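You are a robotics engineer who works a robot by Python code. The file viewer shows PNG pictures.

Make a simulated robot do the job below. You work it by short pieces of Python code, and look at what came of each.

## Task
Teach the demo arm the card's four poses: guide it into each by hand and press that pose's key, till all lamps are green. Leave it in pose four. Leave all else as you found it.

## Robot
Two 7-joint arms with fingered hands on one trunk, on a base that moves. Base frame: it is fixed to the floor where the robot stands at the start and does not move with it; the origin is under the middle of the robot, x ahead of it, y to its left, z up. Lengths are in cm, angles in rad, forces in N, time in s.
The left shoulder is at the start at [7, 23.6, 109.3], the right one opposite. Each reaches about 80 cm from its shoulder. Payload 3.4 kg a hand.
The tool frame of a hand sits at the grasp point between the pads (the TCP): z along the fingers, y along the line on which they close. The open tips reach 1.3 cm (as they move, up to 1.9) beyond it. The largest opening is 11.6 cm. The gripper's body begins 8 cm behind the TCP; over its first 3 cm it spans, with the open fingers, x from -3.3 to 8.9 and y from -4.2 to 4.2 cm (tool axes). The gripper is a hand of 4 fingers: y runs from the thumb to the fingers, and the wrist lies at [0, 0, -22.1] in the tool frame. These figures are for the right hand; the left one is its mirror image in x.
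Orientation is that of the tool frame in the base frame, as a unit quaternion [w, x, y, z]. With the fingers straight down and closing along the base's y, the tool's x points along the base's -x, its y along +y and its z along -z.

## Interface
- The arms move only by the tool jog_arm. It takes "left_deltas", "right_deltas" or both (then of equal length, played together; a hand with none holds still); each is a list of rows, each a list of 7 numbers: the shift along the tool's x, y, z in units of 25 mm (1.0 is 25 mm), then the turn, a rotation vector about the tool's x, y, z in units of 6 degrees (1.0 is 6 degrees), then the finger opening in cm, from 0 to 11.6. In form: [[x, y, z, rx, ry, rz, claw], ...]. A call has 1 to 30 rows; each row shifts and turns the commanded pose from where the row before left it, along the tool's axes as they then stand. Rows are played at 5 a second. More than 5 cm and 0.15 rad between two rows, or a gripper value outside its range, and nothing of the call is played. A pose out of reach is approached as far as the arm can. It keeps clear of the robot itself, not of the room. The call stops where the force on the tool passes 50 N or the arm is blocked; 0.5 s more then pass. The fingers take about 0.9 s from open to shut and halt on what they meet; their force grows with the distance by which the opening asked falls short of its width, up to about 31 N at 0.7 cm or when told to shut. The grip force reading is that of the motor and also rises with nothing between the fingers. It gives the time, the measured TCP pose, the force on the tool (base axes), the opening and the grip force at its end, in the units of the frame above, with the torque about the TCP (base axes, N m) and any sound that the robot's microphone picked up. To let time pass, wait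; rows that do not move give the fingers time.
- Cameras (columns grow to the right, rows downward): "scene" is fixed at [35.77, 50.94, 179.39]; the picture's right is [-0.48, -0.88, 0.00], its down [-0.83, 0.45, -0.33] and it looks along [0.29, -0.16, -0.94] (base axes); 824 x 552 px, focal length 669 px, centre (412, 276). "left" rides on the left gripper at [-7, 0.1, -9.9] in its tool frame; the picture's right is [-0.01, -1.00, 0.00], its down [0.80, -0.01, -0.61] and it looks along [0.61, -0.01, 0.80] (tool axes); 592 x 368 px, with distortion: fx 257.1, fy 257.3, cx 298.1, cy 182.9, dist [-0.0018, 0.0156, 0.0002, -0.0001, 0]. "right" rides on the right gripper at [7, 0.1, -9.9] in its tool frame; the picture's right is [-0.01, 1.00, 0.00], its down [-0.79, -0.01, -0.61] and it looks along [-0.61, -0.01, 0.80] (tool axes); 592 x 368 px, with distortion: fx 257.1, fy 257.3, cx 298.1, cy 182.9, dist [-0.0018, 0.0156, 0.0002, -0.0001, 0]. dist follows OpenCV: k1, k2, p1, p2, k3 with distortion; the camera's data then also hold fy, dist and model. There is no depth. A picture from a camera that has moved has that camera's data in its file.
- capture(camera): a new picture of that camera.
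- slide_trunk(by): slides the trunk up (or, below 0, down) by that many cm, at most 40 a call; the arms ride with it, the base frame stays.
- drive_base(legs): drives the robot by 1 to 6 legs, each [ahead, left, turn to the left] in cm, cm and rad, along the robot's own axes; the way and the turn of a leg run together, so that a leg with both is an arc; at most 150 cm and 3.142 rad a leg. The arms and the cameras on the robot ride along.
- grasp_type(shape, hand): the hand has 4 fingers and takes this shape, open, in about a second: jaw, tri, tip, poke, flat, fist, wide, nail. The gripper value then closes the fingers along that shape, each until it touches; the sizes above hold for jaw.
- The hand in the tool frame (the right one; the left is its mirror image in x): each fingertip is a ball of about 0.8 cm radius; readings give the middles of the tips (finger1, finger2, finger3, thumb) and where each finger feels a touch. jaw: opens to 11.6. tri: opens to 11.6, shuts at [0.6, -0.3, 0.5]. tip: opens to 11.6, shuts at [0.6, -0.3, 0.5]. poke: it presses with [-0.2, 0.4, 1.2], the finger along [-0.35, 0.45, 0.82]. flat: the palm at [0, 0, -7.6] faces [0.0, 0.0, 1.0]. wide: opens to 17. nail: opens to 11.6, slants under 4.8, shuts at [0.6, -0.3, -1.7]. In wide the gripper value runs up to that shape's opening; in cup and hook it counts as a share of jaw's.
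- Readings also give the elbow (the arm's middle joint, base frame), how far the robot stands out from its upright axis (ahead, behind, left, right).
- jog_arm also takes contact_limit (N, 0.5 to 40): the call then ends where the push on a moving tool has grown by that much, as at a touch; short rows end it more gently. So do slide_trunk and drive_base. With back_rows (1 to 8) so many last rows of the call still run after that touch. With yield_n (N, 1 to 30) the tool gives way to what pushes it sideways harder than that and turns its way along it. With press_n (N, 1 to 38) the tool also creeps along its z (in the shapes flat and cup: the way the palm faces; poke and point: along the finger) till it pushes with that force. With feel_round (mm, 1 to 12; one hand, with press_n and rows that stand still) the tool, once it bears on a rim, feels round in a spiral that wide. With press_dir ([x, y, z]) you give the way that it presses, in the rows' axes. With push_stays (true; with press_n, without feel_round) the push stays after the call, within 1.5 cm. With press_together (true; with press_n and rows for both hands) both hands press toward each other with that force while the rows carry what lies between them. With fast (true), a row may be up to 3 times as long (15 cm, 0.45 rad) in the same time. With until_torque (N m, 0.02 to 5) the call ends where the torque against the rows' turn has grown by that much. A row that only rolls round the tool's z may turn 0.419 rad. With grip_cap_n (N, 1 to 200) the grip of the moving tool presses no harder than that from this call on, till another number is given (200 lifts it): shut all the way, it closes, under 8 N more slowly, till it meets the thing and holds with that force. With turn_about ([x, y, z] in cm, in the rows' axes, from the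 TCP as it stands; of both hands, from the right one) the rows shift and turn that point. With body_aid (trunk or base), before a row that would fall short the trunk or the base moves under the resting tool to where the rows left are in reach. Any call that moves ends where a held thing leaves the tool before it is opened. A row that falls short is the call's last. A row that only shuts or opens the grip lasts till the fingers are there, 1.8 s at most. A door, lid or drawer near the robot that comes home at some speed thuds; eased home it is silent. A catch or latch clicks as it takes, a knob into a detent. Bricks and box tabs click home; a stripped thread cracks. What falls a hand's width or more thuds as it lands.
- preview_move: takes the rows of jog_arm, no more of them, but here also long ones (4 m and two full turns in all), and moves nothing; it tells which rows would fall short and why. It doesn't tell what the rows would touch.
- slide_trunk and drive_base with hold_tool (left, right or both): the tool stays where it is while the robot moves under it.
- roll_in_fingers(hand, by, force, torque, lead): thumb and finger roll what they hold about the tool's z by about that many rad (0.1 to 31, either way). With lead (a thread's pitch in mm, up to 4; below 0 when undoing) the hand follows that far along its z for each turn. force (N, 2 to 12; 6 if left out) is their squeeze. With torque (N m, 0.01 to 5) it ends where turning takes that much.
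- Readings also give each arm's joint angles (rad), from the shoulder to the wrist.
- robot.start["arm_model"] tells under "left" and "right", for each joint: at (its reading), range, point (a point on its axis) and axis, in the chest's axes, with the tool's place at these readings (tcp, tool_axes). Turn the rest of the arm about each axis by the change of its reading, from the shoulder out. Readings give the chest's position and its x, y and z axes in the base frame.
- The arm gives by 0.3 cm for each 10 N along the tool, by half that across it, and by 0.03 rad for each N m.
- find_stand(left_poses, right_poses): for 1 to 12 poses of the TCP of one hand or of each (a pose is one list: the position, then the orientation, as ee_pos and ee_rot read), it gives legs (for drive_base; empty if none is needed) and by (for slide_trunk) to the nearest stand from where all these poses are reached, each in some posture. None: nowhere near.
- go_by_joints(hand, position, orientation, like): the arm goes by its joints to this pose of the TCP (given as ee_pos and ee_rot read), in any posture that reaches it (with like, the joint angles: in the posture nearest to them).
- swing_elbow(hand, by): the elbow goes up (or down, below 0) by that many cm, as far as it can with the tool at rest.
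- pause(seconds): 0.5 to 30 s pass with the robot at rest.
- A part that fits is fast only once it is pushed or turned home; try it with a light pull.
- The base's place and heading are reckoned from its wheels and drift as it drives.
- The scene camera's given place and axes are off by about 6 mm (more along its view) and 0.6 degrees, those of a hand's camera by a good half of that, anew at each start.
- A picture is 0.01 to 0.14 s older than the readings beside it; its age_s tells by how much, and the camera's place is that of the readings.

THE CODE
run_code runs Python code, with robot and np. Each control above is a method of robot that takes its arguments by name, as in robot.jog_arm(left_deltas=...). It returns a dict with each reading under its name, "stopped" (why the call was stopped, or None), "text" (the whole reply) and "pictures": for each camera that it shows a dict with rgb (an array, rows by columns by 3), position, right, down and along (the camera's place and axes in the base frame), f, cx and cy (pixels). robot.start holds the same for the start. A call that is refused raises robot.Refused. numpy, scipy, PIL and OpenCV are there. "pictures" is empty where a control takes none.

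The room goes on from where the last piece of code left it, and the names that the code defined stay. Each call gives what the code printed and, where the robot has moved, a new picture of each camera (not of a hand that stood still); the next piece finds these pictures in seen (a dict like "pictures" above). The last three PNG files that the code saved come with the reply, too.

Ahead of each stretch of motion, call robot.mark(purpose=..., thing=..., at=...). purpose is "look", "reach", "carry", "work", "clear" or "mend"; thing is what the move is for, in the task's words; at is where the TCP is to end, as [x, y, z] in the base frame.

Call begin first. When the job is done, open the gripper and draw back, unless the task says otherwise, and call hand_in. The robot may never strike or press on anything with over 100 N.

Request:
begin()

```text
The code runs in /workdir/runs/start0.
time: 0.0
left_ee_pos: [35.07, 47.03, 99.68]
left_ee_rot: [-0.001, 0.0, 1.0, 0.0]
left_contact_force: [0.4, 1.2, 0.2]
left_moment: [0.02, -0.01, 0.01]
left_grip_width: 11.61
left_grip_force: 0.0
left_shape: jaw
left_fingertips: [[-1.88, 6.51, 0.49], [1.85, 6.56, 0.55], [1.89, -6.61, 0.53], [-1.94, -6.62, 0.49]]
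left_joint angles: [-0.798, 1.475, 1.244, 1.899, 1.653, -2.014, 1.833]
left_elbow: [7.58, 51.1, 108.75]
right_ee_pos: [34.78, 1.34, 92.34]
right_ee_rot: [0.0, -0.001, 1.0, -0.001]
right_contact_force: [-0.4, -0.4, -0.1]
right_moment: [0.03, -0.01, 0.0]
right_grip_width: 11.6
right_grip_force: 0.0
right_shape: jaw
right_fingertips: [[1.78, 6.61, 0.54], [-1.85, 6.56, 0.43], [-1.87, -6.63, 0.51], [1.84, -6.62, 0.5]]
right_joint angles: [1.258, 0.204, -1.14, 1.941, 1.395, -2.011, 0.058]
right_elbow: [33.25, -26.41, 102.19]
trunk travel left (down, up): [-60.0, 34.0]
robot x, y, heading: [-0.01, -0.23, 0.003]
stands out: [44.6, 26.3, 56.9, 32.9]
chest position: [0.22, 0.17, 109.34]
chest axes: [[1.0, 0.0, -0.0021], [0.0, 1.0, -0.0017], [0.0021, 0.0017, 1.0]]
at 0 s; pictures: scene, right, left
```

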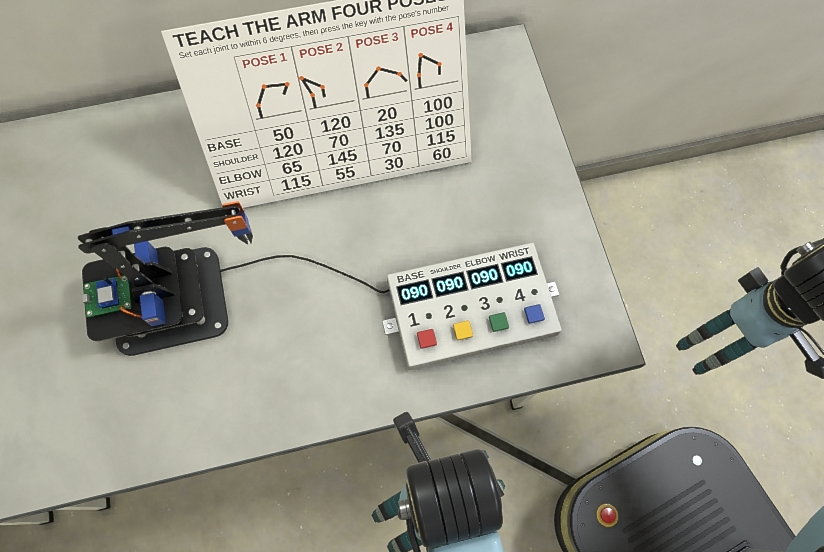

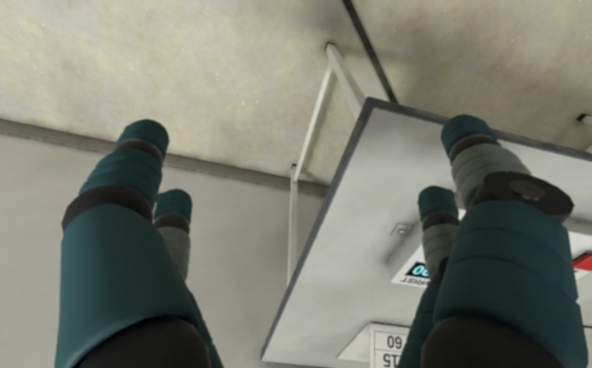

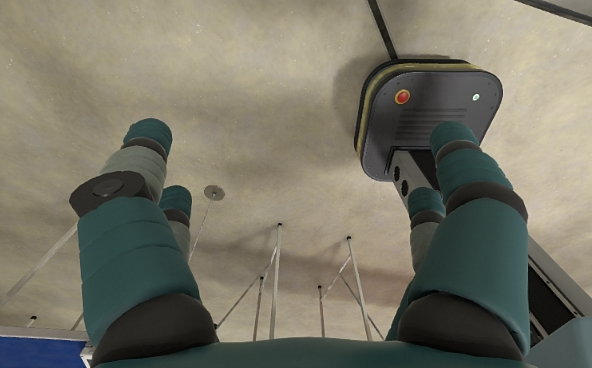

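```python
from PIL import Image
import cv2, json
st=robot.start
print(st.keys())
print({k:v for k,v in st['pictures']['scene'].items() if k!='rgb'})
print(st['arm_model'])
def crop(img,box,s,name):
    im=Image.fromarray(img).crop(box); im=im.resize((int(im.width*s),int(im.height*s)),Image.BICUBIC); im.save(name)
sc=st['pictures']['scene']['rgb']
crop(sc,(60,180,280,370),5,'a.png')
crop(sc,(150,0,490,220),3.5,'b.png')
crop(sc,(370,230,580,380),5,'c.png')
```

```text
dict_keys(['stopped', 'text', 'time', 'left_ee_pos', 'left_ee_rot', 'left_contact_force', 'left_moment', 'left_grip_width', 'left_grip_force', 'left_shape', 'left_fingertips', 'left_joint angles', 'left_elbow', 'right_ee_pos', 'right_ee_rot', 'right_contact_force', 'right_moment', 'right_grip_width', 'right_grip_force', 'right_shape', 'right_fingertips', 'right_joint angles', 'right_elbow', 'trunk travel left (down, up)', 'robot x, y, heading', 'stands out', 'chest position', 'chest axes', 'pictures', 'arm_model'])
{'position': array([ 35.77,  50.94, 179.39]), 'right': array([-0.4807, -0.8769,  0.    ]), 'down': array([-0.8269,  0.4533, -0.3328]), 'along': array([ 0.2919, -0.16  , -0.943 ]), 'f': 669.2, 'cx': 412.0, 'cy': 276.0, 'age_s': 0.034}
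{'left': {'at': [-0.79692, 1.4748, 1.24512, 1.89892, 1.65283, -2.01324, 1.83312], 'range': [[-1.15192, 2.96706], [-0.40143, 2.56563], [-2.56563, 2.56563], [0.03491, 2.51327], [-2.86234, 2.86234], [-2.00713, 2.00713], [-3.00197, 3.00197]], 'point': [[6.77, 16.74, 0.05], [6.77, 23.43, 0.06], [6.21, 31.59, -0.47], [7.47, 50.91, -0.49], [16.58, 51.41, 3.91], [34.56, 46.55, 12.79], [34.58, 46.56, 7.29]], 'axis': [[0.0, -1.0, -0.0017], [0.7003, 0.0012, -0.7138], [0.0684, -0.9955, 0.0655], [0.4362, -0.0292, -0.8994], [-0.8714, 0.2356, -0.4303], [-0.2594, -0.9658, -0.0034], [-0.0032, -0.0027, 1.0]], 'slides': [False, False, False, False, False, False, False], 'tcp': [34.63, 46.61, -9.35], 'tool_axes': [[-1.0, 0.0, -0.0032], [0.0, 1.0, 0.0027], [0.0032, 0.0027, -1.0]]}, 'right': {'at': [1.25908, 0.20473, -1.1404, 1.94063, 1.39452, -2.01097, 0.05742], 'range': [[-1.15192, 2.96706], [-0.40143, 2.56563], [-2.56563, 2.56563], [0.03491, 2.51327], [-2.86234, 2.86234], [-2.00713, 2.00713], [-3.00197, 3.00197]], 'point': [[6.77, -17.1, -0.01], [6.77, -23.79, -0.02], [14.42, -25.45, -2.47], [33.15, -26.79, -7.2], [35.42, -17.64, -3.49], [34.3, 0.98, 5.33], [34.32, 0.99, -0.17]], 'axis': [[0.0, -1.0, -0.0017], [-0.3047, 0.0016, -0.9525], [0.9326, -0.2027, -0.2987], [0.1961, -0.4101, 0.8907], [-0.0545, 0.9024, 0.4275], [0.9983, 0.0584, 0.004], [0.0039, 0.0017, -1.0]], 'slides': [False, False, False, False, False, False, False], 'tcp': [34.39, 1.02, -16.81], 'tool_axes': [[-1.0, -0.0011, -0.0039], [-0.0011, 1.0, 0.0017], [0.0039, 0.0017, -1.0]]}}
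at 0 s; pictures: a.png, b.png, c.png
```

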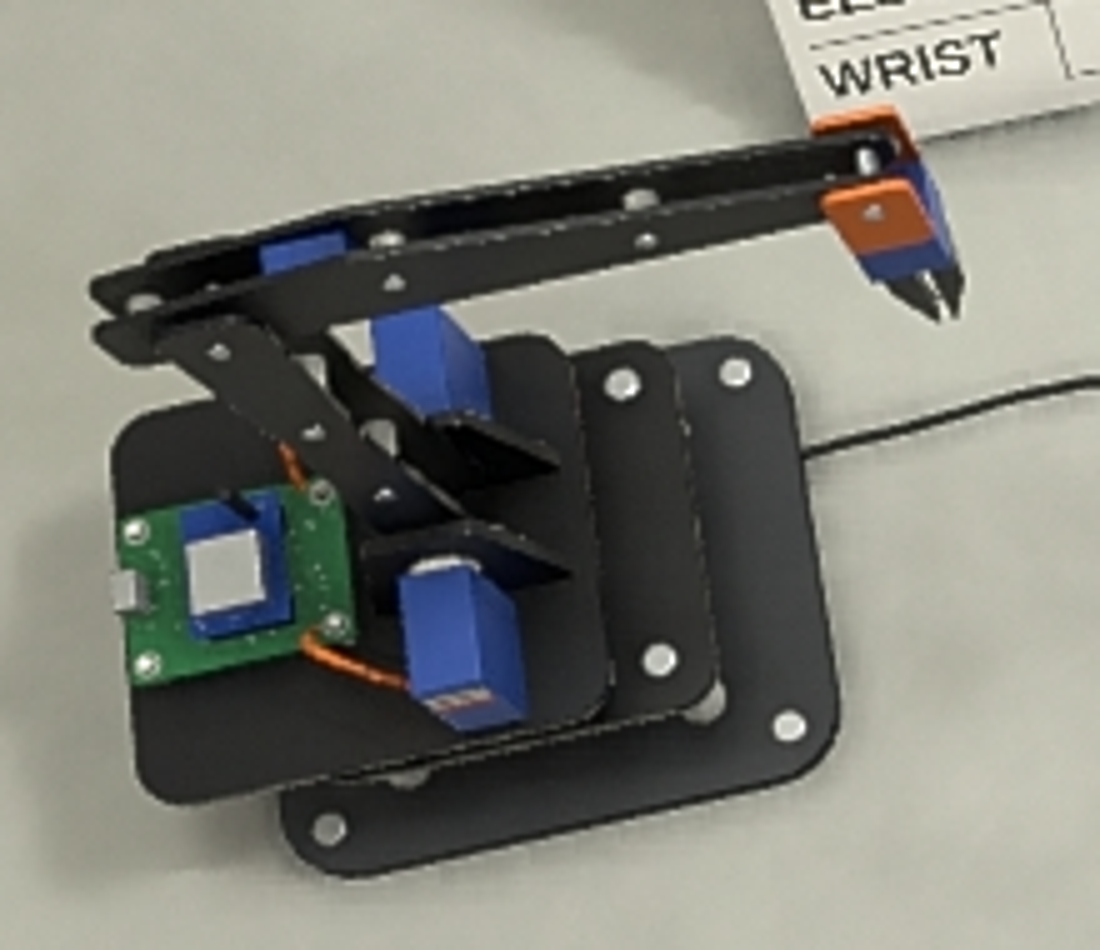

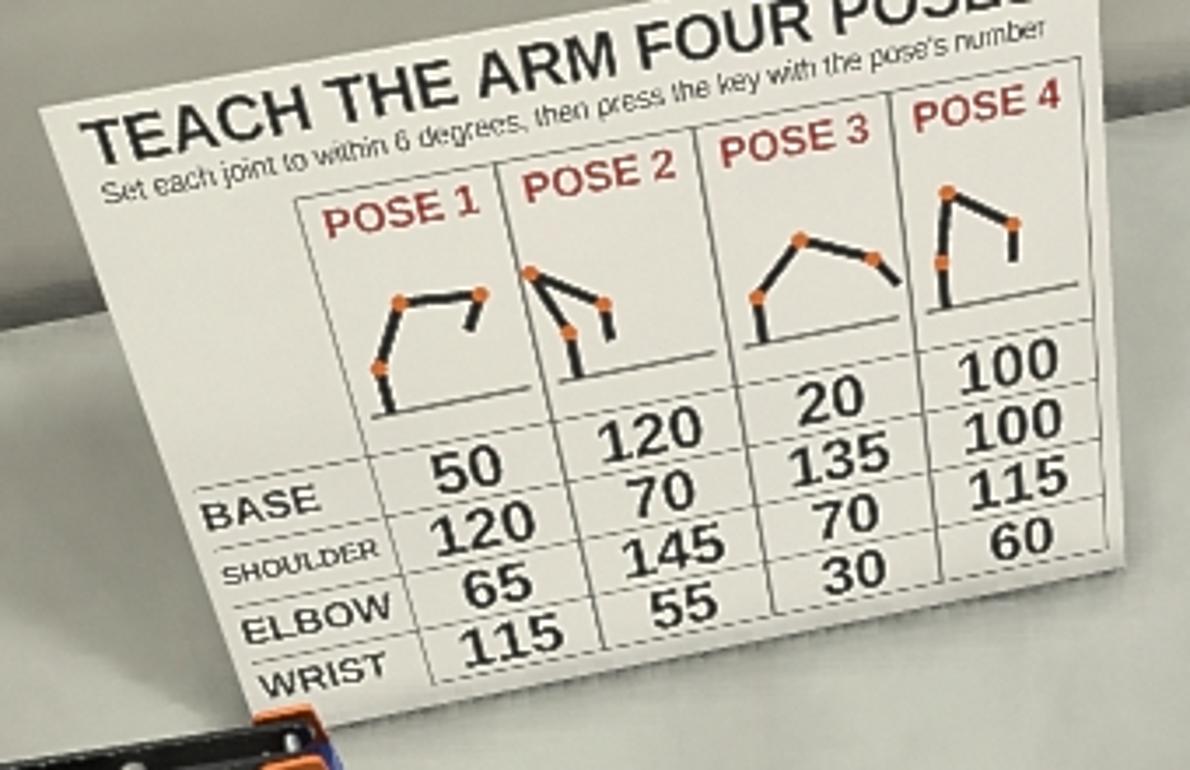

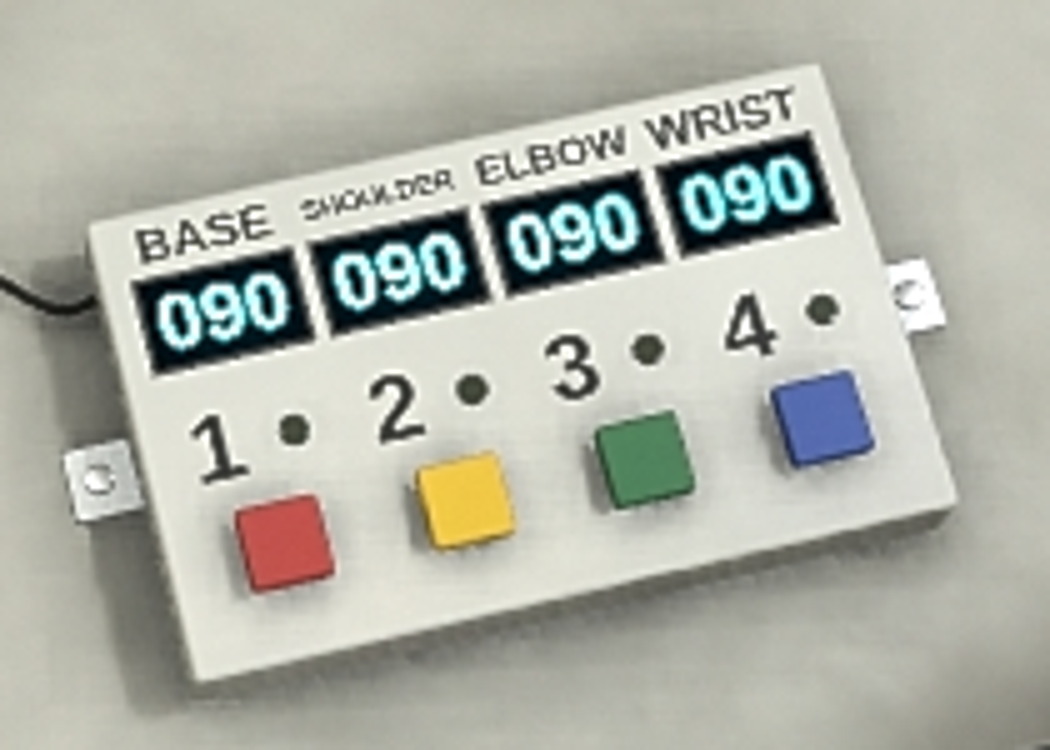

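```python
from scipy.spatial.transform import Rotation as Rot
np.set_printoptions(precision=2,suppress=True,linewidth=150)
P0=st['pictures']
for c in ['left','right']: print({k:v for k,v in P0[c].items() if k!='rgb'})
def ray(c,u,v):
    if 'dist' in c:
        K=np.array([[c['f'],0,c['cx']],[0,c.get('fy',c['f']),c['cy']],[0,0,1.]])
        x,y=cv2.undistortPoints(np.array([[[u,v]]],float),K,np.array(c['dist'],float))[0,0]
    else:
        x=(u-c['cx'])/c['f'];y=(v-c['cy'])/c['f']
    d=np.array(c['along'])+x*np.array(c['right'])+y*np.array(c['down'])
    return np.array(c['position'],float),d/np.linalg.norm(d)
def onz(c,u,v,z):
    o,d=ray(c,u,v); return o+d*(z-o[2])/d[2]
def proj(c,p):
    q=np.array(p,float)-c['position']
    x=q@np.array(c['right']);y=q@np.array(c['down']);z=q@np.array(c['along'])
    x=x/z;y=y/z
    if 'dist' in c:
        k1,k2,p1,p2,k3=c['dist'];r2=x*x+y*y;s=1+k1*r2+k2*r2*r2+k3*r2**3
        x,y=x*s+2*p1*x*y+p2*(r2+2*x*x),y*s+p1*(r2+2*y*y)+2*p2*x*y
    return np.stack([c['cx']+c['f']*x,c['cy']+c.get('fy',c['f'])*y],-1)
def tri(obs):
    A=np.zeros((3,3));b=np.zeros(3);rs=[]
    for c,u,v in obs:
        o,d=ray(c,u,v);M=np.eye(3)-np.outer(d,d);A+=M;b+=M@o;rs.append((o,M))
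    p=np.linalg.solve(A,b)
    return p,[round(float(np.linalg.norm(M@(p-o))),2) for o,M in rs]
S=P0['scene'];R=P0['right']
print(tri([(S,645,365),(R,367,98)]))
print(tri([(S,523,24),(R,262,359)]))
print(tri([(S,552,289),(R,402,230)]))
print(tri([(S,471,162),(R,370,323)]))
crop(R['rgb'],(240,60,592,368),3.4,'a.png')
crop(sc,(0,0,824,552),2,'b.png')
crop(sc,(70,190,170,290),11,'c.png')
```

```text
{'position': array([ 42.  ,  47.09, 109.68]), 'right': array([ 0.01, -1.  ,  0.  ]), 'down': array([-0.79, -0.01,  0.61]), 'along': array([-0.61, -0.01, -0.79]), 'f': 257.1, 'cx': 298.1, 'cy': 182.9, 'fy': 257.3, 'dist': array([-0.  ,  0.02,  0.  , -0.  ,  0.  ]), 'model': 'radial', 'age_s': 0.039}
{'position': array([ 27.75,   1.28, 102.26]), 'right': array([ 0.01,  1.  , -0.  ]), 'down': array([ 0.8 , -0.01,  0.61]), 'along': array([ 0.61, -0.01, -0.8 ]), 'f': 257.1, 'cx': 298.1, 'cy': 182.9, 'fy': 257.3, 'dist': array([-0.  ,  0.02,  0.  , -0.  ,  0.  ]), 'model': 'radial', 'age_s': 0.029}
(array([37.2 ,  8.34, 75.42]), [0.12, 0.12])
(array([100.72,  -8.19,  77.99]), [0.07, 0.07])
(array([54.44, 15.27, 78.1 ]), [0.04, 0.04])
(array([80.23, 15.04, 78.67]), [0.16, 0.16])
at 0 s; pictures: a.png, b.png, c.png
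```

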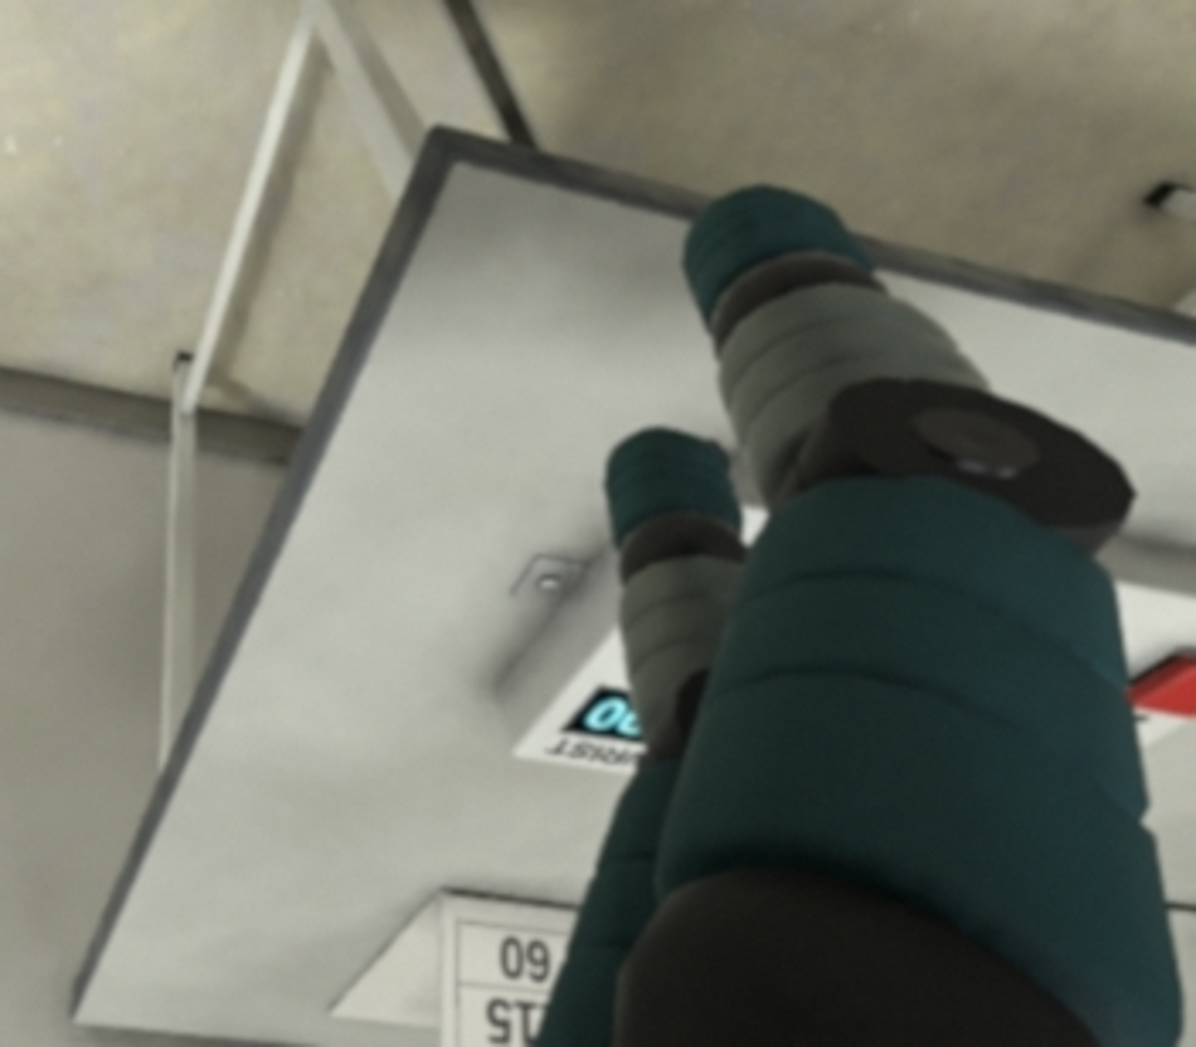

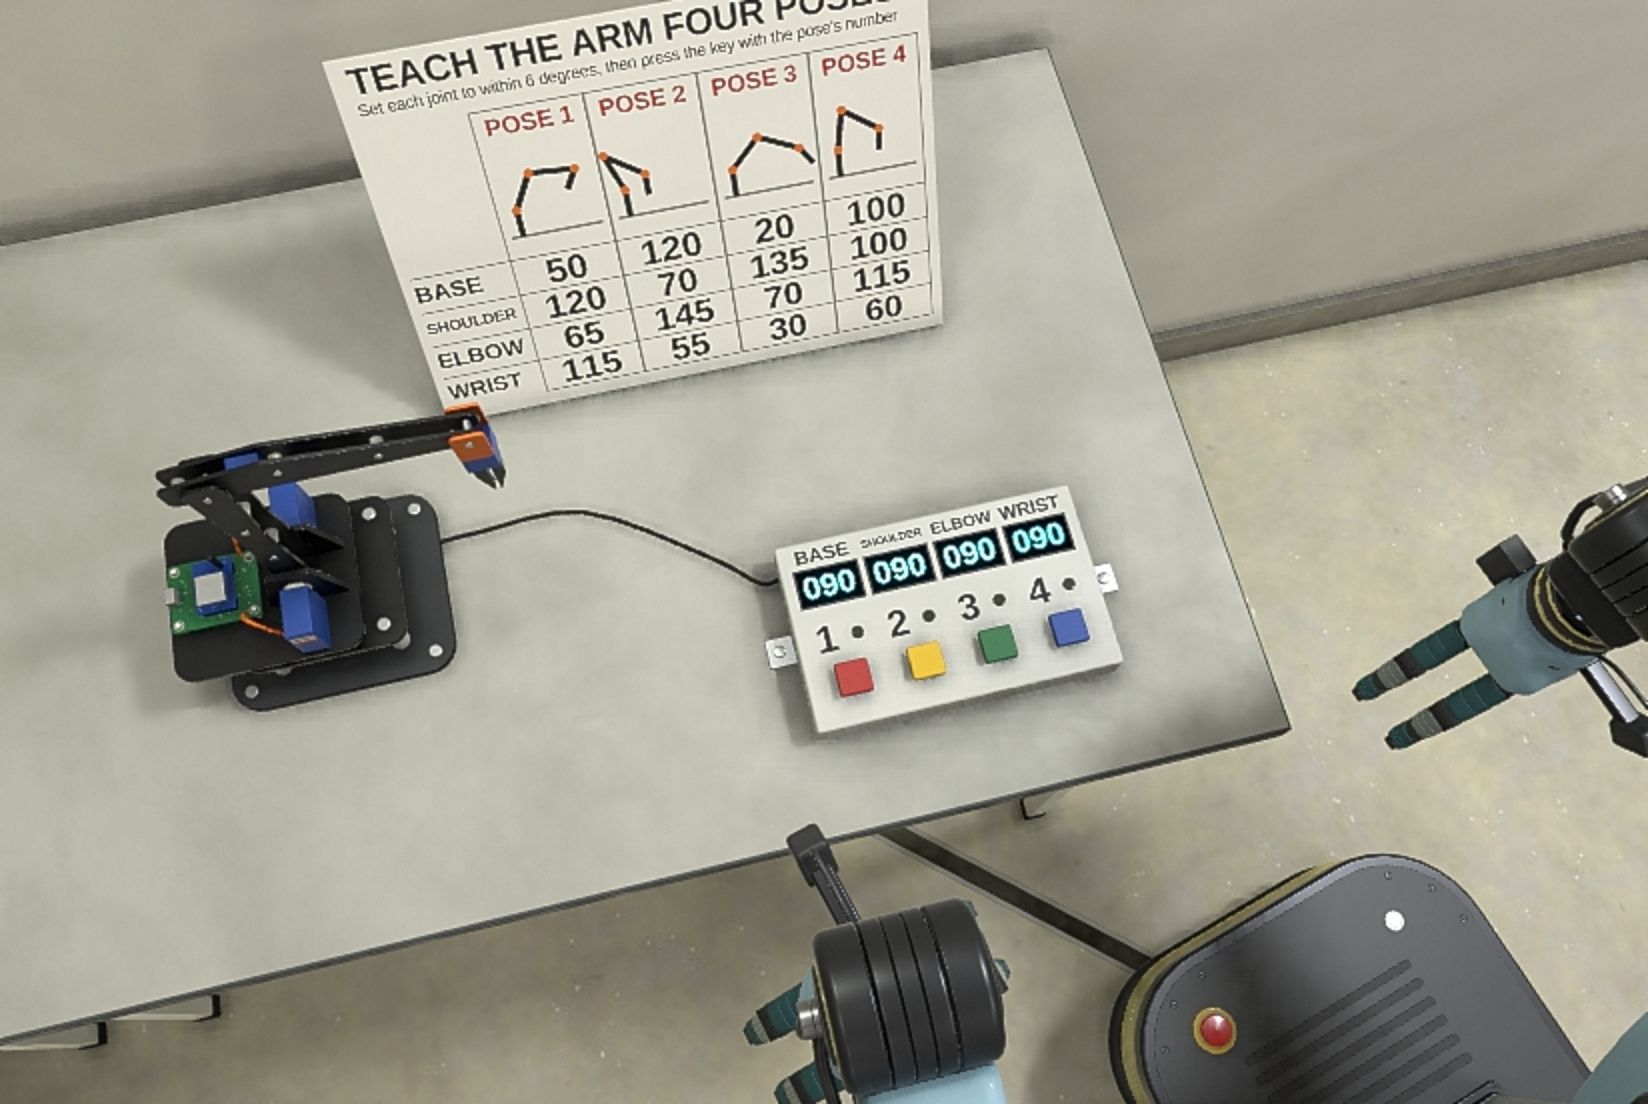

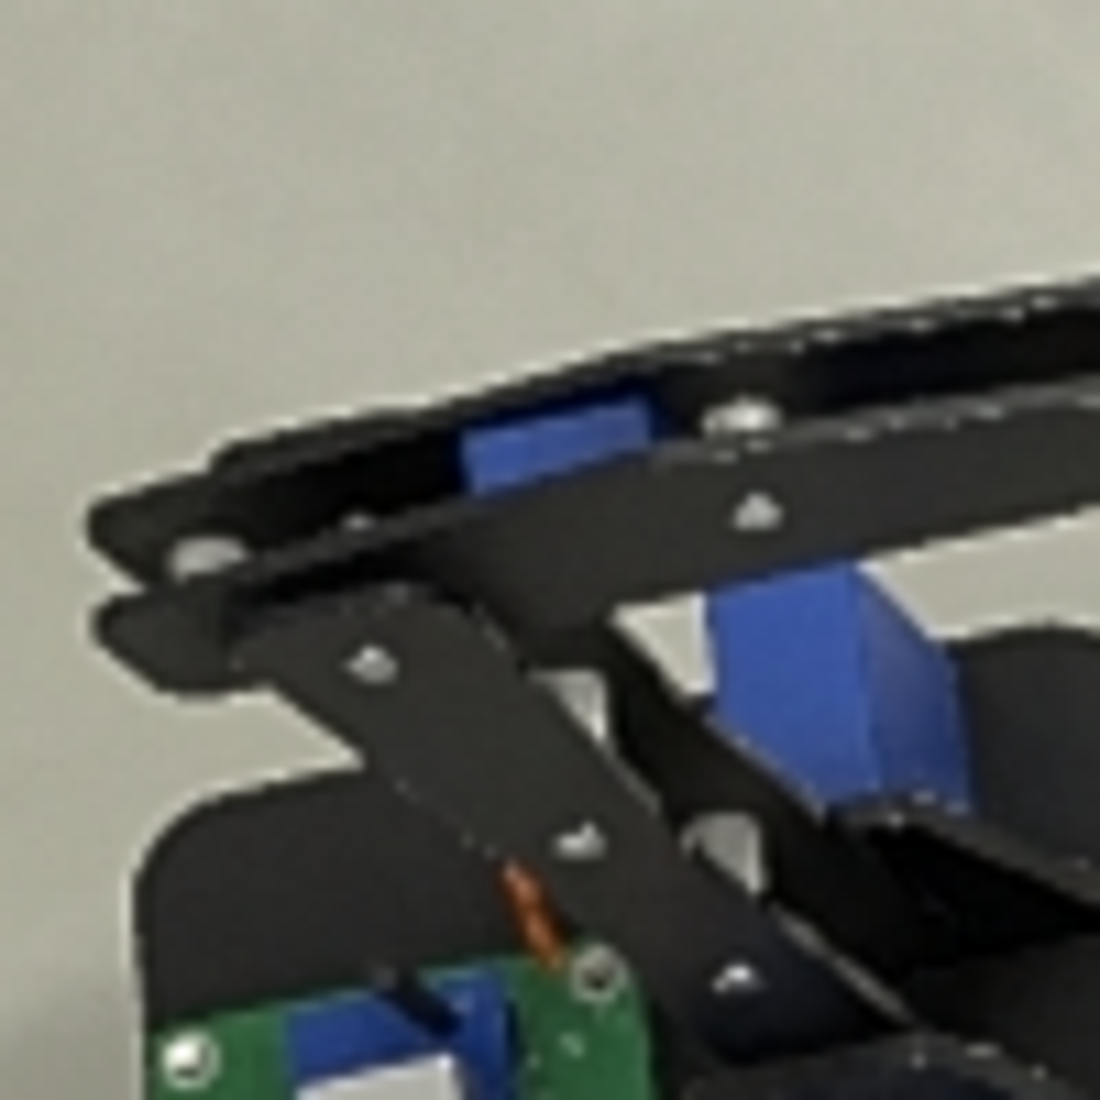

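```python
def A(u,v): return (60+u/5-0.5+0.1,180+v/5-0.5+0.1)
def C(u,v): return (370+u/5-0.4,230+v/5-0.4)
def Rr(u,v): return (240+u/3.4-0.35,60+v/3.4-0.35)
print('corner',tri([(S,644.5,364.5),(R,*Rr(455,162))]))
print('box corner',tri([(S,*C(820,65)),(R,*Rr(515,753))]))
print('screw',tri([(S,*C(910,295)),(R,*Rr(549,581))]))
print('card corner',tri([(S,471,162),(R,*Rr(442,893))]))
print('far corner',tri([(S,523.5,24),(R,*Rr(78,1020))]))
zt=77.8
for n,p in dict(c1=(644.5,364.5),c2=(523.5,24),e=(0,518),f=(0,122),card_r=(471,162),card_l=(223,209)).items(): print(n,onz(S,*p,zt))
for n,p in dict(s1=(735,372),s2=(789,726),s3=(329,829)).items(): print(n,onz(S,*A(*p),zt+0.5))
for n,p in dict(k1=(285,541),k2=(466,498),k3=(645,457),k4=(823,416),b1=(90,226),b2=(820,65),b3=(958,503),b4=(198,682)).items(): print(n,onz(S,*C(*p),zt+4))
for z in range(90,112,2):
    print(z,'elbow',onz(S,*A(219,350),z),'wrist',onz(S,*A(874,211),z))
print('card top', [onz(S,162,30,z) for z in (95,100,105,110)])
```

```text
corner (array([37.46,  8.85, 76.85]), [0.09, 0.09])
box corner (array([61.91, 14.58, 81.08]), [0.08, 0.08])
screw (array([54.57, 15.23, 78.03]), [0.01, 0.01])
card corner (array([80.29, 15.01, 78.52]), [0.14, 0.14])
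far corner (array([100.49,  -8.05,  78.24]), [0.0, 0.0])
c1 [37.37  9.28 77.8 ]
c2 [100.77  -8.3   77.8 ]
e [ 63.36 102.89  77.8 ]
f [127.01  83.25  77.8 ]
card_r [80.52 14.89 77.8 ]
card_l [92.78 55.66 77.8 ]
s1 [86.38 61.16 78.3 ]
s2 [74.58 64.32 78.3 ]
s3 [78.38 78.09 78.3 ]
k1 [56.32 37.18 81.8 ]
k2 [54.86 31.76 81.8 ]
k3 [53.37 26.38 81.8 ]
k4 [51.88 20.97 81.8 ]
b1 [67.97 37.6  81.8 ]
b2 [61.67 14.92 81.8 ]
b3 [47.62 18.87 81.8 ]
b4 [53.82 41.52 81.8 ]
90 elbow [88.28 72.71 90.  ] wrist [83.24 54.45 90.  ]
92 elbow [87.1  72.23 92.  ] wrist [82.18 54.38 92.  ]
94 elbow [85.93 71.74 94.  ] wrist [81.11 54.3  94.  ]
96 elbow [84.75 71.25 96.  ] wrist [80.05 54.22 96.  ]
98 elbow [83.58 70.76 98.  ] wrist [78.99 54.14 98.  ]
100 elbow [ 82.4   70.28 100.  ] wrist [ 77.93  54.06 100.  ]
102 elbow [ 81.23  69.79 102.  ] wrist [ 76.87  53.98 102.  ]
104 elbow [ 80.05  69.3  104.  ] wrist [ 75.8  53.9 104. ]
106 elbow [ 78.88  68.82 106.  ] wrist [ 74.74  53.82 106.  ]
108 elbow [ 77.7   68.33 108.  ] wrist [ 73.68  53.75 108.  ]
110 elbow [ 76.53  67.84 110.  ] wrist [ 72.62  53.67 110.  ]
card top [array([115.51,  51.04,  95.  ]), array([110.79,  51.03, 100.  ]), array([106.06,  51.03, 105.  ]), array([101.34,  51.02, 110.  ])]
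at 0 s; pictures: none, as the robot has not moved
```

```python
hd=np.arctan2(-17.58,63.4); print(np.degrees(hd))
U=np.array([np.cos(hd),np.sin(hd),0]);V=np.array([-np.sin(hd),np.cos(hd),0]);Z=np.array([0,0,1.])
def uv(p): p=np.array(p);return np.stack([p@U,p@V,p[...,2]],-1)
def xyz(u,v,z): return u*U+v*V+z*Z
def onplane(c,px,n,d0):
    o,d=ray(c,*px);return o+d*(d0-o@n)/(d@n)
for n,p in dict(s1=(735,372),s2=(789,726),s3=(329,829)).items(): print(n,uv(onz(S,*A(*p),zt+0.6)))
u0=60.7
print('centre plane')
for n,p in dict(tail=(143,303),sp1=(388,240),sp2=(641,199),pin=(868,160),tip=(945,320),up1=(310,368),up2=(380,440)).items(): print(n,uv(onplane(S,A(*p),U,u0)))
for off in (1.4,1.8):
  print('near',off)
  for n,p in dict(elb=(219,350),u1=(313,431),u2=(385,493),sh=(445,565),wr=(874,211),otl=(820,195),otr=(908,180),obl=(862,256),obr=(932,240),bbl=(880,282),bbr=(945,268)).items(): print(n,uv(onplane(S,A(*p),U,u0-off)))
print('far otl',uv(onz(S,*A(812,125),104)),uv(onz(S,*A(820,195),104)))
# card plane
bl=onz(S,223,209,zt);br=onz(S,471,162,zt)
def B(u,v): return (150+u/3.5-.36,v/3.5-.36)
for tilt in (25,30,35,40):
    t=np.radians(tilt);n=U*np.cos(t)-Z*np.sin(t);e2=U*np.sin(t)+Z*np.cos(t)
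    out=[]
    for pts in ([(388,411),(380,368),(399,302),(481,294),(470,329)],[(578,377),(569,333),(530,272),(604,304),(611,340)],[(764,341),(757,298),(800,240),(874,258),(899,283)],[(946,307),(942,262),(948,192),(1014,224),(1013,261)]):
        q=np.array([onplane(S,B(*p),n,br@n) for p in pts]);q=np.stack([-q@V,q@e2],1);d=np.diff(q,axis=0)
        out.append(np.r_[np.linalg.norm(d,axis=1),np.degrees(np.arctan2(d[:,0],d[:,1]))])
    print(tilt);print(np.array(out)); print('topleft',uv(onplane(S,(162,30),n,br@n)),uv(bl))
crop(sc,(205,190,275,260),15,'a.png')
```

```text
-15.498006013996848
s1 [66.85 82.   78.4 ]
s2 [54.65 81.89 78.4 ]
s3 [54.63 96.16 78.4 ]
centre plane
tail [ 60.7   90.2  103.21]
sp1 [ 60.7   83.97 103.81]
sp2 [ 60.7   77.94 103.19]
pin [ 60.7   72.37 102.74]
tip [60.7  72.83 92.37]
up1 [60.7  88.34 97.75]
up2 [60.7  88.58 92.42]
near 1.4
elb [ 59.3   88.7  102.65]
u1 [59.3  88.73 96.91]
u2 [59.3  88.75 91.98]
sh [59.3  89.32 85.95]
wr [ 59.3   72.43 102.69]
otl [ 59.3   73.4  104.15]
otr [ 59.3   71.27 103.97]
obl [ 59.3   73.34 100.33]
obr [ 59.3   71.51 100.4 ]
bbl [59.3  73.31 98.6 ]
bbr [59.3  71.59 98.61]
near 1.8
elb [ 58.9   88.39 103.45]
u1 [58.9  88.41 97.77]
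u2 [58.9  88.43 92.89]
sh [58.9  89.   86.93]
wr [ 58.9   72.29 103.49]
otl [ 58.9   73.25 104.93]
otr [ 58.9   71.14 104.75]
obl [ 58.9   73.19 101.16]
obr [ 58.9   71.38 101.22]
bbl [58.9  73.15 99.44]
bbr [58.9  71.46 99.45]
far otl [ 61.31  73.36 104.  ] [ 59.38  73.43 104.  ]
25
[[   2.08    3.18    3.38    1.68    5.52   28.77   96.07 -151.06]
 [   2.14    3.25    3.42    1.72    1.28  -18.04  127.44 -178.91]
 [   2.09    3.15    3.38    1.69    0.03   44.12  116.03  145.7 ]
 [   2.17    3.19    3.41    1.72    0.52    9.91  126.81 -174.54]]
topleft [ 87.07  77.09 106.65] [74.53 78.43 77.8 ]
30
[[   2.02    3.12    3.44    1.65    5.27   29.48   95.81 -150.2 ]
 [   2.08    3.19    3.44    1.67    1.28  -18.86  126.25 -178.82]
 [   2.03    3.15    3.4     1.66    0.42   45.59  115.18  144.97]
 [   2.11    3.12    3.39    1.68    1.38   11.17  125.97 -173.29]]
topleft [ 89.03  77.64 104.5 ] [74.53 78.43 77.8 ]
35
[[   1.97    3.08    3.5     1.63    4.98   30.     95.62 -149.54]
 [   2.03    3.14    3.46    1.64    1.28  -19.54  125.32 -178.75]
 [   1.98    3.16    3.42    1.63    0.81   46.78  114.53  144.45]
 [   2.06    3.08    3.39    1.65    2.23   12.33  125.35 -172.1 ]]
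topleft [ 90.88  78.16 102.46] [74.53 78.43 77.8 ]
40
[[   1.94    3.06    3.56    1.63    4.65   30.32   95.48 -149.08]
 [   2.      3.12    3.48    1.62    1.26  -20.07  124.63 -178.68]
 [   1.96    3.18    3.45    1.62    1.19   47.72  114.07  144.14]
 [   2.03    3.06    3.39    1.64    3.07   13.39  124.96 -170.97]]
topleft [ 92.66  78.65 100.5 ] [74.53 78.43 77.8 ]
at 0 s; pictures: a.png
```

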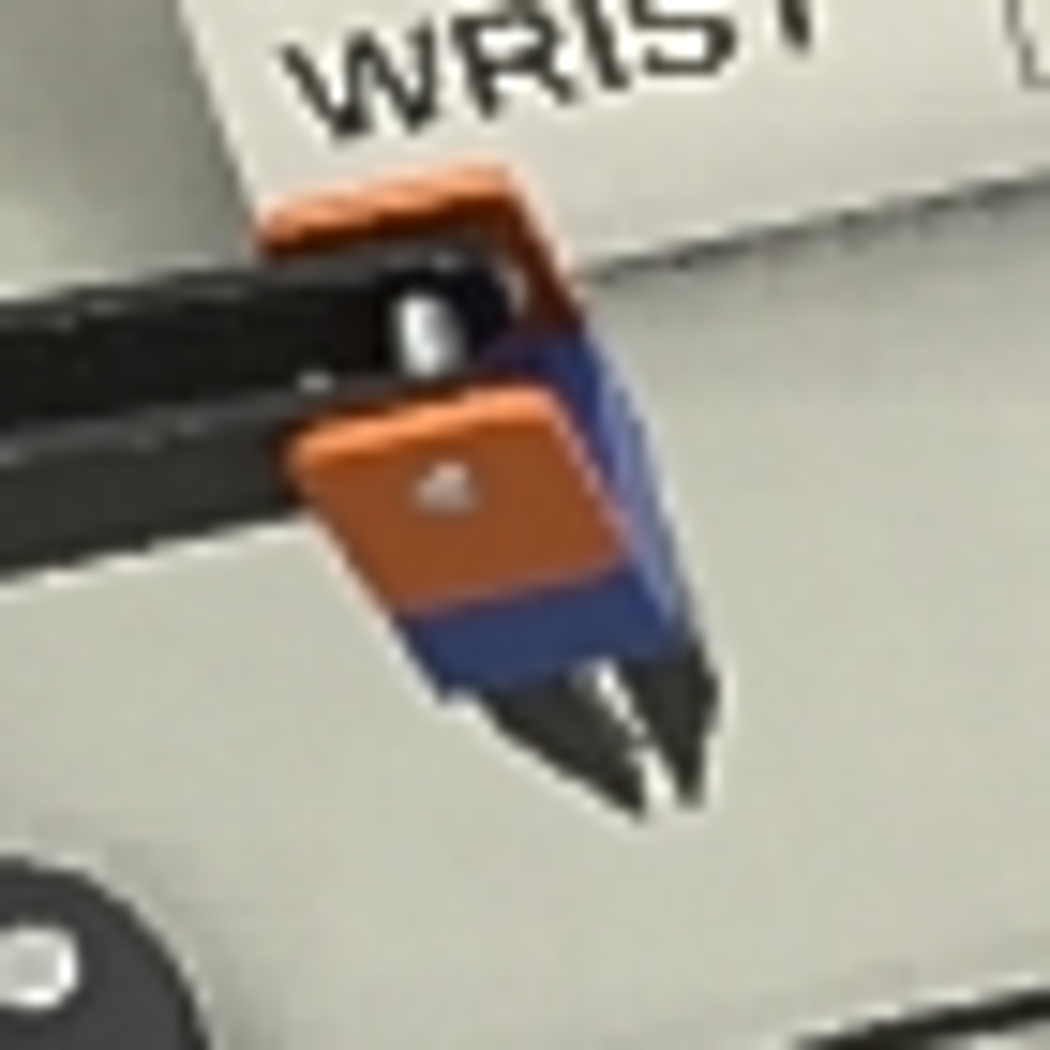

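```python
from scipy.optimize import least_squares
AM=st['arm_model']
def fk(h,q,full=False):
    m=AM[h];Rm=np.eye(3);t=np.zeros(3);pts=[]
    for i in range(7):
        ax=np.array(m['axis'][i]);ax=ax/np.linalg.norm(ax);p=np.array(m['point'][i])
        pts.append(Rm@p+t)
        r=Rot.from_rotvec(ax*(q[i]-m['at'][i])).as_matrix()
        t=Rm@(p-r@p)+t;Rm=Rm@r
    T=np.array(m['tool_axes']).T
    if full: return Rm@np.array(m['tcp'])+t,Rm@T,np.array(pts)
    return Rm@np.array(m['tcp'])+t,Rm@T
def ik(h,p,Rt,q0,w=0.02):
    rg=np.array(AM[h]['range']);mid=rg.mean(1);half=(rg[:,1]-rg[:,0])/2
    def f(q):
        pp,RR=fk(h,q)
        return np.r_[(pp-p),20*Rot.from_matrix(RR@Rt.T).as_rotvec(),w*(q-q0),0.05*((q-mid)/half)**3]
    s=least_squares(f,np.clip(q0,rg[:,0]+1e-3,rg[:,1]-1e-3),bounds=(rg[:,0],rg[:,1]))
    return s.x,np.linalg.norm(s.fun[:6]),np.min(np.minimum(s.x-rg[:,0],rg[:,1]-s.x))
# demo model
DM=dict(c=xyz(60.7,88.85,87.7),L1=15.0,L2=16.4,h0=hd-np.pi/2)
def demo(q,D=None):
    D=D or DM
    b,s,e,w=np.radians(q);h=D['h0']+(b-np.pi/2)
    r=np.array([np.cos(h),np.sin(h),0]);l=np.cross(Z,r)
    a1=s-np.pi/2;a2=a1+e;a3=a2+w
    d=lambda a:r*np.sin(a)+Z*np.cos(a)
    el=D['c']+D['L1']*d(a1);wr=el+D['L2']*d(a2)
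    zz=d(a3)
    Rm=np.stack([np.cross(l,zz),l,zz],1)   # x: inward(when hanging), y: lateral, z: along link
    return wr,Rm,el
POSES=[(90,90,90,90),(50,120,65,115),(120,70,145,55),(20,135,70,30),(100,100,115,60)]
for q in POSES: w_,R_,e_=demo(q);print(q,uv(w_),uv(e_),uv(R_.T).ravel())
def to_chest(p,Rt,stand):
    ur,vr,dh,zc=stand;Rz=Rot.from_euler('z',hd+dh).as_matrix()
    return Rz.T@(p-xyz(ur,vr,zc)),Rz.T@Rt
qL0=np.array(st['left_joint angles']);qR0=np.array(st['right_joint angles'])
def evalL(G,off,stand,verbose=True):
    q=qL0.copy();res=[]
    for P in POSES:
        w_,R_,e_=demo(P);p,Rt=to_chest(w_+R_@off,R_@G,stand)
        q,err,mg=ik('left',p,Rt,q);res.append((err,mg))
        if verbose: print(P,q,round(err,2),round(mg,2),fk('left',q,True)[2][3])
    return res
for name,G in dict(camout=np.eye(3),camin=Rot.from_euler('z',np.pi).as_matrix()).items():
  for stand in [(3,55,0,125),(3,55,0,135)]:
    print(name,stand);evalL(G,np.zeros(3),stand)
```

```text
(90, 90, 90, 90) [ 60.7   72.45 102.7 ] [ 60.7   88.85 102.7 ] [ 0.  1. -0.  1.  0.  0. -0. -0. -1.]
(50, 120, 65, 115) [45.38 70.59 99.26] [ 55.88  83.1  100.69] [ 0.56  0.66  0.5   0.77 -0.64  0.    0.32  0.38 -0.87]
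(120, 70, 145, 55) [64.85 81.66 92.39] [ 58.13  93.29 101.8 ] [-0.5   0.87 -0.    0.87  0.5  -0.    0.   -0.   -1.  ]
(20, 135, 70, 30) [36.77 80.14 91.38] [50.73 85.22 98.31] [ 0.77  0.28 -0.57  0.34 -0.94  0.   -0.54 -0.2  -0.82]
(100, 100, 115, 60) [63.49 73.05 93.07] [ 61.15  86.28 102.47] [-0.17  0.98  0.09  0.98  0.17  0.   -0.02  0.09 -1.  ]
camout (3, 55, 0, 125)
(90, 90, 90, 90) [-1.15  2.57  0.95  1.43  1.98 -1.15  0.68] 3.1 0.0 [29.54 36.36  8.44]
(50, 120, 65, 115) [-1.15  2.57  0.97  2.19  1.3  -1.41  0.89] 1.94 0.0 [29.54 36.32  8.51]
(120, 70, 145, 55) [-1.15  2.57  0.56  1.36  2.16 -0.77  0.94] 5.96 0.0 [29.45 37.04  7.57]
(20, 135, 70, 30) [-1.15  2.44  0.44  1.7   2.46 -1.15 -0.9 ] 0.0 0.0 [27.57 40.19  6.57]
(100, 100, 115, 60) [-1.15  2.57  0.71  1.53  1.91 -0.82  0.9 ] 8.0 0.0 [29.52 36.74  7.9 ]
camout (3, 55, 0, 135)
(90, 90, 90, 90) [-1.15  2.57  0.7   1.57  1.97 -0.79  0.72] 6.05 0.0 [29.51 36.77  7.85]
(50, 120, 65, 115) [-1.15  2.57  0.68  2.19  1.1  -1.06  0.98] 5.9 0.0 [29.51 36.79  7.83]
(120, 70, 145, 55) [-1.15  2.57  0.38  1.52  2.13 -0.46  1.01] 11.15 0.0 [29.31 37.43  7.26]
(20, 135, 70, 30) [-1.15  2.57  0.19  1.8   2.62 -0.72 -1.07] 5.22 0.0 [29.12 37.86  7.01]
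(100, 100, 115, 60) [-1.15  2.57  0.52  1.64  1.85 -0.53  0.98] 12.84 0.0 [29.42 37.12  7.5 ]
camin (3, 55, 0, 125)
(90, 90, 90, 90) [-1.02  2.57  0.53  1.35  2.7  -0.9   3.  ] 10.19 0.0 [28.25 37.08 10.45]
(50, 120, 65, 115) [-0.71  2.57  0.46  2.01  2.08 -0.79  3.  ] 12.65 0.0 [24.13 37.23 16.32]
(120, 70, 145, 55) [-1.15  2.57  0.32  1.26  2.86 -0.62  3.  ] 12.63 0.0 [29.26 37.55  7.18]
(20, 135, 70, 30) [-1.15  2.44  0.44  1.7   2.46 -1.15  2.24] 0.0 0.0 [27.58 40.17  6.57]
(100, 100, 115, 60) [-1.15  2.57  0.43  1.39  2.83 -0.57  3.  ] 12.89 0.0 [29.36 37.3   7.35]
camin (3, 55, 0, 135)
(90, 90, 90, 90) [-1.15  2.57  0.48  1.43  2.71 -0.63  3.  ] 10.01 0.0 [29.39 37.21  7.42]
(50, 120, 65, 115) [-1.12  2.57  0.55  1.8   1.94 -0.72  3.  ] 13.85 0.0 [29.2  37.05  8.28]
(120, 70, 145, 55) [-1.15  2.57  0.22  1.47  2.86 -0.32  3.  ] 14.97 0.0 [29.16 37.78  7.05]
(20, 135, 70, 30) [-1.15  2.57  0.19  1.8   2.62 -0.72  2.07] 5.23 0.0 [29.12 37.86  7.01]
(100, 100, 115, 60) [-1.15  2.57  0.32  1.57  2.86 -0.29  3.  ] 15.08 0.0 [29.26 37.56  7.17]
at 0 s; pictures: none, as the robot has not moved
```

```python
rng=np.random.default_rng(0)
def seeds(h,p,Rt,n=14):
    rg=np.array(AM[h]['range']);out=[]
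    for i in range(n):
        q0=rng.uniform(rg[:,0],rg[:,1]);q,e,m=ik(h,p,Rt,q0,w=0.0)
        if e<0.1 and not any(np.abs(q-o[0]).max()<0.1 for o in out): out.append((q,m))
    return sorted(out,key=lambda o:-o[1])
for name,G in dict(camout=np.eye(3),camin=Rot.from_euler('z',np.pi).as_matrix()).items():
  for stand in [(3,55,0,128)]:
    w_,R_,e_=demo(POSES[0]);p,Rt=to_chest(w_,R_@G,stand)
    for q,m in seeds('left',p,Rt)[:4]:
        print(name,stand,q,round(m,2),fk('left',q,True)[2][3])
```

```text
camout (3, 55, 0, 128) [ 1.59  0.49 -1.71  1.16 -1.5   1.46 -2.47] 0.53 [32.21 33.85  0.14]
camout (3, 55, 0, 128) [ 1.53  0.5  -1.62  1.16  1.57 -1.5   0.67] 0.51 [32.16 33.94 -0.93]
camin (3, 55, 0, 128) [ 1.6   0.49 -1.73  1.16 -1.49  1.45  0.67] 0.56 [32.23 33.82  0.32]
camin (3, 55, 0, 128) [ 1.53  0.5  -1.62  1.16  1.57 -1.5  -2.47] 0.51 [32.16 33.94 -0.93]
camin (3, 55, 0, 128) [ 0.93 -0.39  0.37  1.16  2.57  1.98 -0.17] 0.01 [ 29.07  14.1  -13.04]
at 0 s; pictures: none, as the robot has not moved
```

```python
qn=np.array([1.3,0.5,-1.4,1.3,1.5,-1.4,0.6])
def evalL(G,off,stand,seed,verbose=False):
    q=seed.copy();res=[]
    for P in POSES:
        w_,R_,e_=demo(P);p,Rt=to_chest(w_+R_@off,R_@G,stand)
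        q,err,mg=ik('left',p,Rt,q,w=0.01);res.append(mg-err)
        if verbose: print(P,q,round(err,2),round(mg,2),fk('left',q,True)[2][3])
    return np.array(res)
def Gtop(tau,flip=False):
    G=Rot.from_euler('y',np.radians(tau)).as_matrix()
    return G@Rot.from_euler('z',np.pi).as_matrix() if flip else G
def Gside(sl):
    # tool z along +lateral, tool x along the link (camera up), slanted down by sl
    s=np.radians(sl);z=np.array([0,np.cos(s),np.sin(s)]);x=np.array([0,-np.sin(s),np.cos(s)])
    return np.stack([x,np.cross(z,x),z],1)
import itertools,time
t0=time.time()
for name,G,off in [('top30',Gtop(30),np.zeros(3)),('side0',Gside(0),np.array([0,0,3.])),('side25',Gside(25),np.array([0,0,3.]))]:
    out=[]
    for stand in itertools.product((0,6),(45,55,65),(0,0.27),(110,122,134)):
        out.append((evalL(G,off,stand,qn).min(),stand))
    out.sort(reverse=True);print(name,[(round(a,2),b) for a,b in out[:5]],time.time()-t0)
    evalL(G,off,out[0][1],qn,True)
```

```text
top30 [(np.float64(0.07), (6, 55, 0, 110)), (np.float64(0.01), (6, 45, 0, 110)), (np.float64(-0.3), (6, 45, 0, 122)), (np.float64(-0.46), (6, 55, 0, 122)), (np.float64(-1.26), (6, 65, 0, 110))] 75.3328127861023
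(90, 90, 90, 90) [ 2.06  0.19 -2.02  1.1   1.77 -1.88  0.73] 0.0 0.13 [31.43 26.07 11.94]
(50, 120, 65, 115) [ 2.43  0.12 -2.13  2.24  1.62 -1.74  1.11] 0.0 0.27 [25.89 24.33 19.8 ]
(120, 70, 145, 55) [ 1.61  0.01 -1.68  0.23  1.29 -1.93  0.67] 0.01 0.08 [34.14 20.92  0.83]
(20, 135, 70, 30) [ 1.62  1.4  -1.49  2.41  1.76 -1.67 -0.2 ] 0.0 0.1 [14.12 49.92  0.7 ]
(100, 100, 115, 60) [ 1.74  0.04 -1.95  0.74  1.54 -1.9   0.78] 0.0 0.11 [33.98 21.75  3.65]
side0 [(np.float64(0.5), (6, 55, 0, 134)), (np.float64(0.46), (6, 55, 0.27, 122)), (np.float64(0.46), (0, 55, 0, 122)), (np.float64(0.4), (0, 65, 0, 122)), (np.float64(0.37), (6, 45, 0, 122))] 152.78964972496033
(90, 90, 90, 90) [-0.07  0.39 -0.57  1.65  1.58  0.6   0.34] 0.0 0.79 [  7.42  32.49 -25.89]
(50, 120, 65, 115) [ 0.    1.05 -1.05  1.74  0.86  0.73  0.87] 0.0 0.77 [  8.22  46.   -15.58]
(120, 70, 145, 55) [ 0.34  0.1  -0.68  0.72  1.53  1.07  0.71] 0.0 0.5 [ 18.04  24.31 -25.  ]
(20, 135, 70, 30) [ 0.3   1.01 -1.55  1.09  0.33  1.38  2.46] 0.0 0.54 [ 11.95  45.02 -16.16]
(100, 100, 115, 60) [ 0.22  0.22 -0.82  1.    1.45  0.91  0.63] 0.0 0.62 [ 14.71  27.43 -25.96]
side25 [(np.float64(0.36), (6, 45, 0.27, 134)), (np.float64(0.32), (0, 45, 0.27, 122)), (np.float64(0.28), (0, 45, 0.27, 110)), (np.float64(0.26), (0, 45, 0, 122)), (np.float64(0.26), (6, 45, 0.27, 122))] 200.82302951812744
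(90, 90, 90, 90) [ 0.1   0.19 -0.35  1.69  0.05 -0.59  1.76] 0.0 0.59 [ 12.14  27.76 -26.55]
(50, 120, 65, 115) [-0.29  0.65 -0.26  1.9   1.44 -0.39 -0.02] 0.0 0.61 [  3.07  39.36 -22.04]
(120, 70, 145, 55) [ 0.4   0.02 -0.41  0.91  2.13  0.56 -0.16] 0.0 0.43 [ 20.    22.99 -24.03]
(20, 135, 70, 30) [ 0.38  0.69 -0.63  0.78  2.07 -1.65  0.  ] 0.0 0.36 [ 17.16  39.6  -19.6 ]
(100, 100, 115, 60) [ 0.33  0.2  -0.69  1.18  2.42  0.5  -0.41] 0.0 0.44 [ 17.62  27.15 -24.93]
at 0 s; pictures: none, as the robot has not moved
```

```python
def show(r,h=('left','right')):
    print('t',r['time'],'stopped',r['stopped'])
    for s in h:
        if s+'_ee_pos' in r:
            print(s,'pos',r[s+'_ee_pos'],'uv',uv(np.array(r[s+'_ee_pos'],float)),'rot',r[s+'_ee_rot'],'F',r[s+'_contact_force'],'M',r[s+'_moment'],'w',r[s+'_grip_width'],'gf',r[s+'_grip_force'])
            print('   q',r[s+'_joint angles'],'tips',r[s+'_fingertips'],{k:v for k,v in r.items() if k.startswith(s) and 'touch' in k})
robot.mark(purpose='reach',thing="the demo arm's hand",at=xyz(60.2,72.4,98).tolist())
r=robot.grasp_type(shape='tip',hand='left');print(r['text'])
robot.mark(purpose='reach',thing='key 1',at=xyz(44.3,50.8,90).tolist())
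r=robot.grasp_type(shape='poke',hand='right');show(r)
print('leg',uv(onz(S,515,407,0)),uv(onz(R,329,46,0)),uv(onz(S,50,522,0)),uv(onz(S,107,508,0)),uv(onz(R,585,118,0)))
```

```text
time: 0.9
left_ee_pos: [35.03, 47.02, 99.7]
left_ee_rot: [-0.001, 0.0, 1.0, 0.0]
left_contact_force: [0.4, -0.3, 0.5]
left_moment: [-0.01, 0.01, 0.0]
left_grip_width: 11.61
left_grip_force: 0.1
left_shape: tip
left_fingertips: [[-1.88, 6.51, 0.49], [1.85, 6.56, 0.55], [1.89, -6.61, 0.53], [-1.94, -6.62, 0.49]]
left_joint angles: [-0.796, 1.475, 1.244, 1.899, 1.655, -2.014, 1.833]
left_elbow: [7.58, 51.1, 108.75]
right_ee_pos: [34.74, 1.32, 92.36]
right_ee_rot: [-0.001, -0.001, 1.0, -0.001]
right_contact_force: [-0.1, -0.8, 0.1]
right_moment: [-0.02, 0.0, 0.02]
right_grip_width: 11.6
right_grip_force: 0.1
right_shape: jaw
right_fingertips: [[1.78, 6.61, 0.54], [-1.85, 6.56, 0.43], [-1.87, -6.63, 0.51], [1.84, -6.62, 0.5]]
right_joint angles: [1.26, 0.204, -1.14, 1.941, 1.396, -2.012, 0.058]
right_elbow: [33.25, -26.41, 102.19]
trunk travel left (down, up): [-60.0, 34.0]
robot x, y, heading: [-0.01, -0.23, 0.003]
stands out: [44.6, 26.3, 56.9, 32.9]
chest position: [0.22, 0.17, 109.34]
chest axes: [[1.0, 0.0, -0.0021], [0.0, 1.0, -0.0017], [0.0021, 0.0017, 1.0]]
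t 2.5 stopped None
left pos [35.04, 47.02, 99.7] uv [21.2  54.67 99.7 ] rot [-0.001, 0.0, 1.0, 0.0] F [0.3, -0.8, 0.7] M [0.0, -0.03, 0.0] w 11.61 gf 0.1
   q [-0.796, 1.475, 1.244, 1.899, 1.655, -2.014, 1.833] tips [[-1.88, 6.51, 0.49], [1.85, 6.56, 0.55], [1.89, -6.61, 0.53], [-1.94, -6.62, 0.49]] {}
right pos [34.75, 1.32, 92.36] uv [33.13 10.56 92.36] rot [-0.001, -0.001, 1.0, -0.001] F [-0.1, 0.1, 0.4] M [0.0, 0.01, -0.09] w 0.0 gf 0.0
   q [1.26, 0.204, -1.14, 1.941, 1.396, -2.012, 0.058] tips [[1.96, 1.14, -1.76], [-1.87, 1.21, -1.87], [-1.89, -1.24, -1.87], [0.22, 0.31, 0.6]] {}
leg [40.27 25.95  0.  ] [39.82 23.47  0.  ] [ 39.45 147.85   0.  ] [ 39.52 133.62   0.  ] [ 38.61 133.93   0.  ]
at 2 s; pictures: scene, right
```

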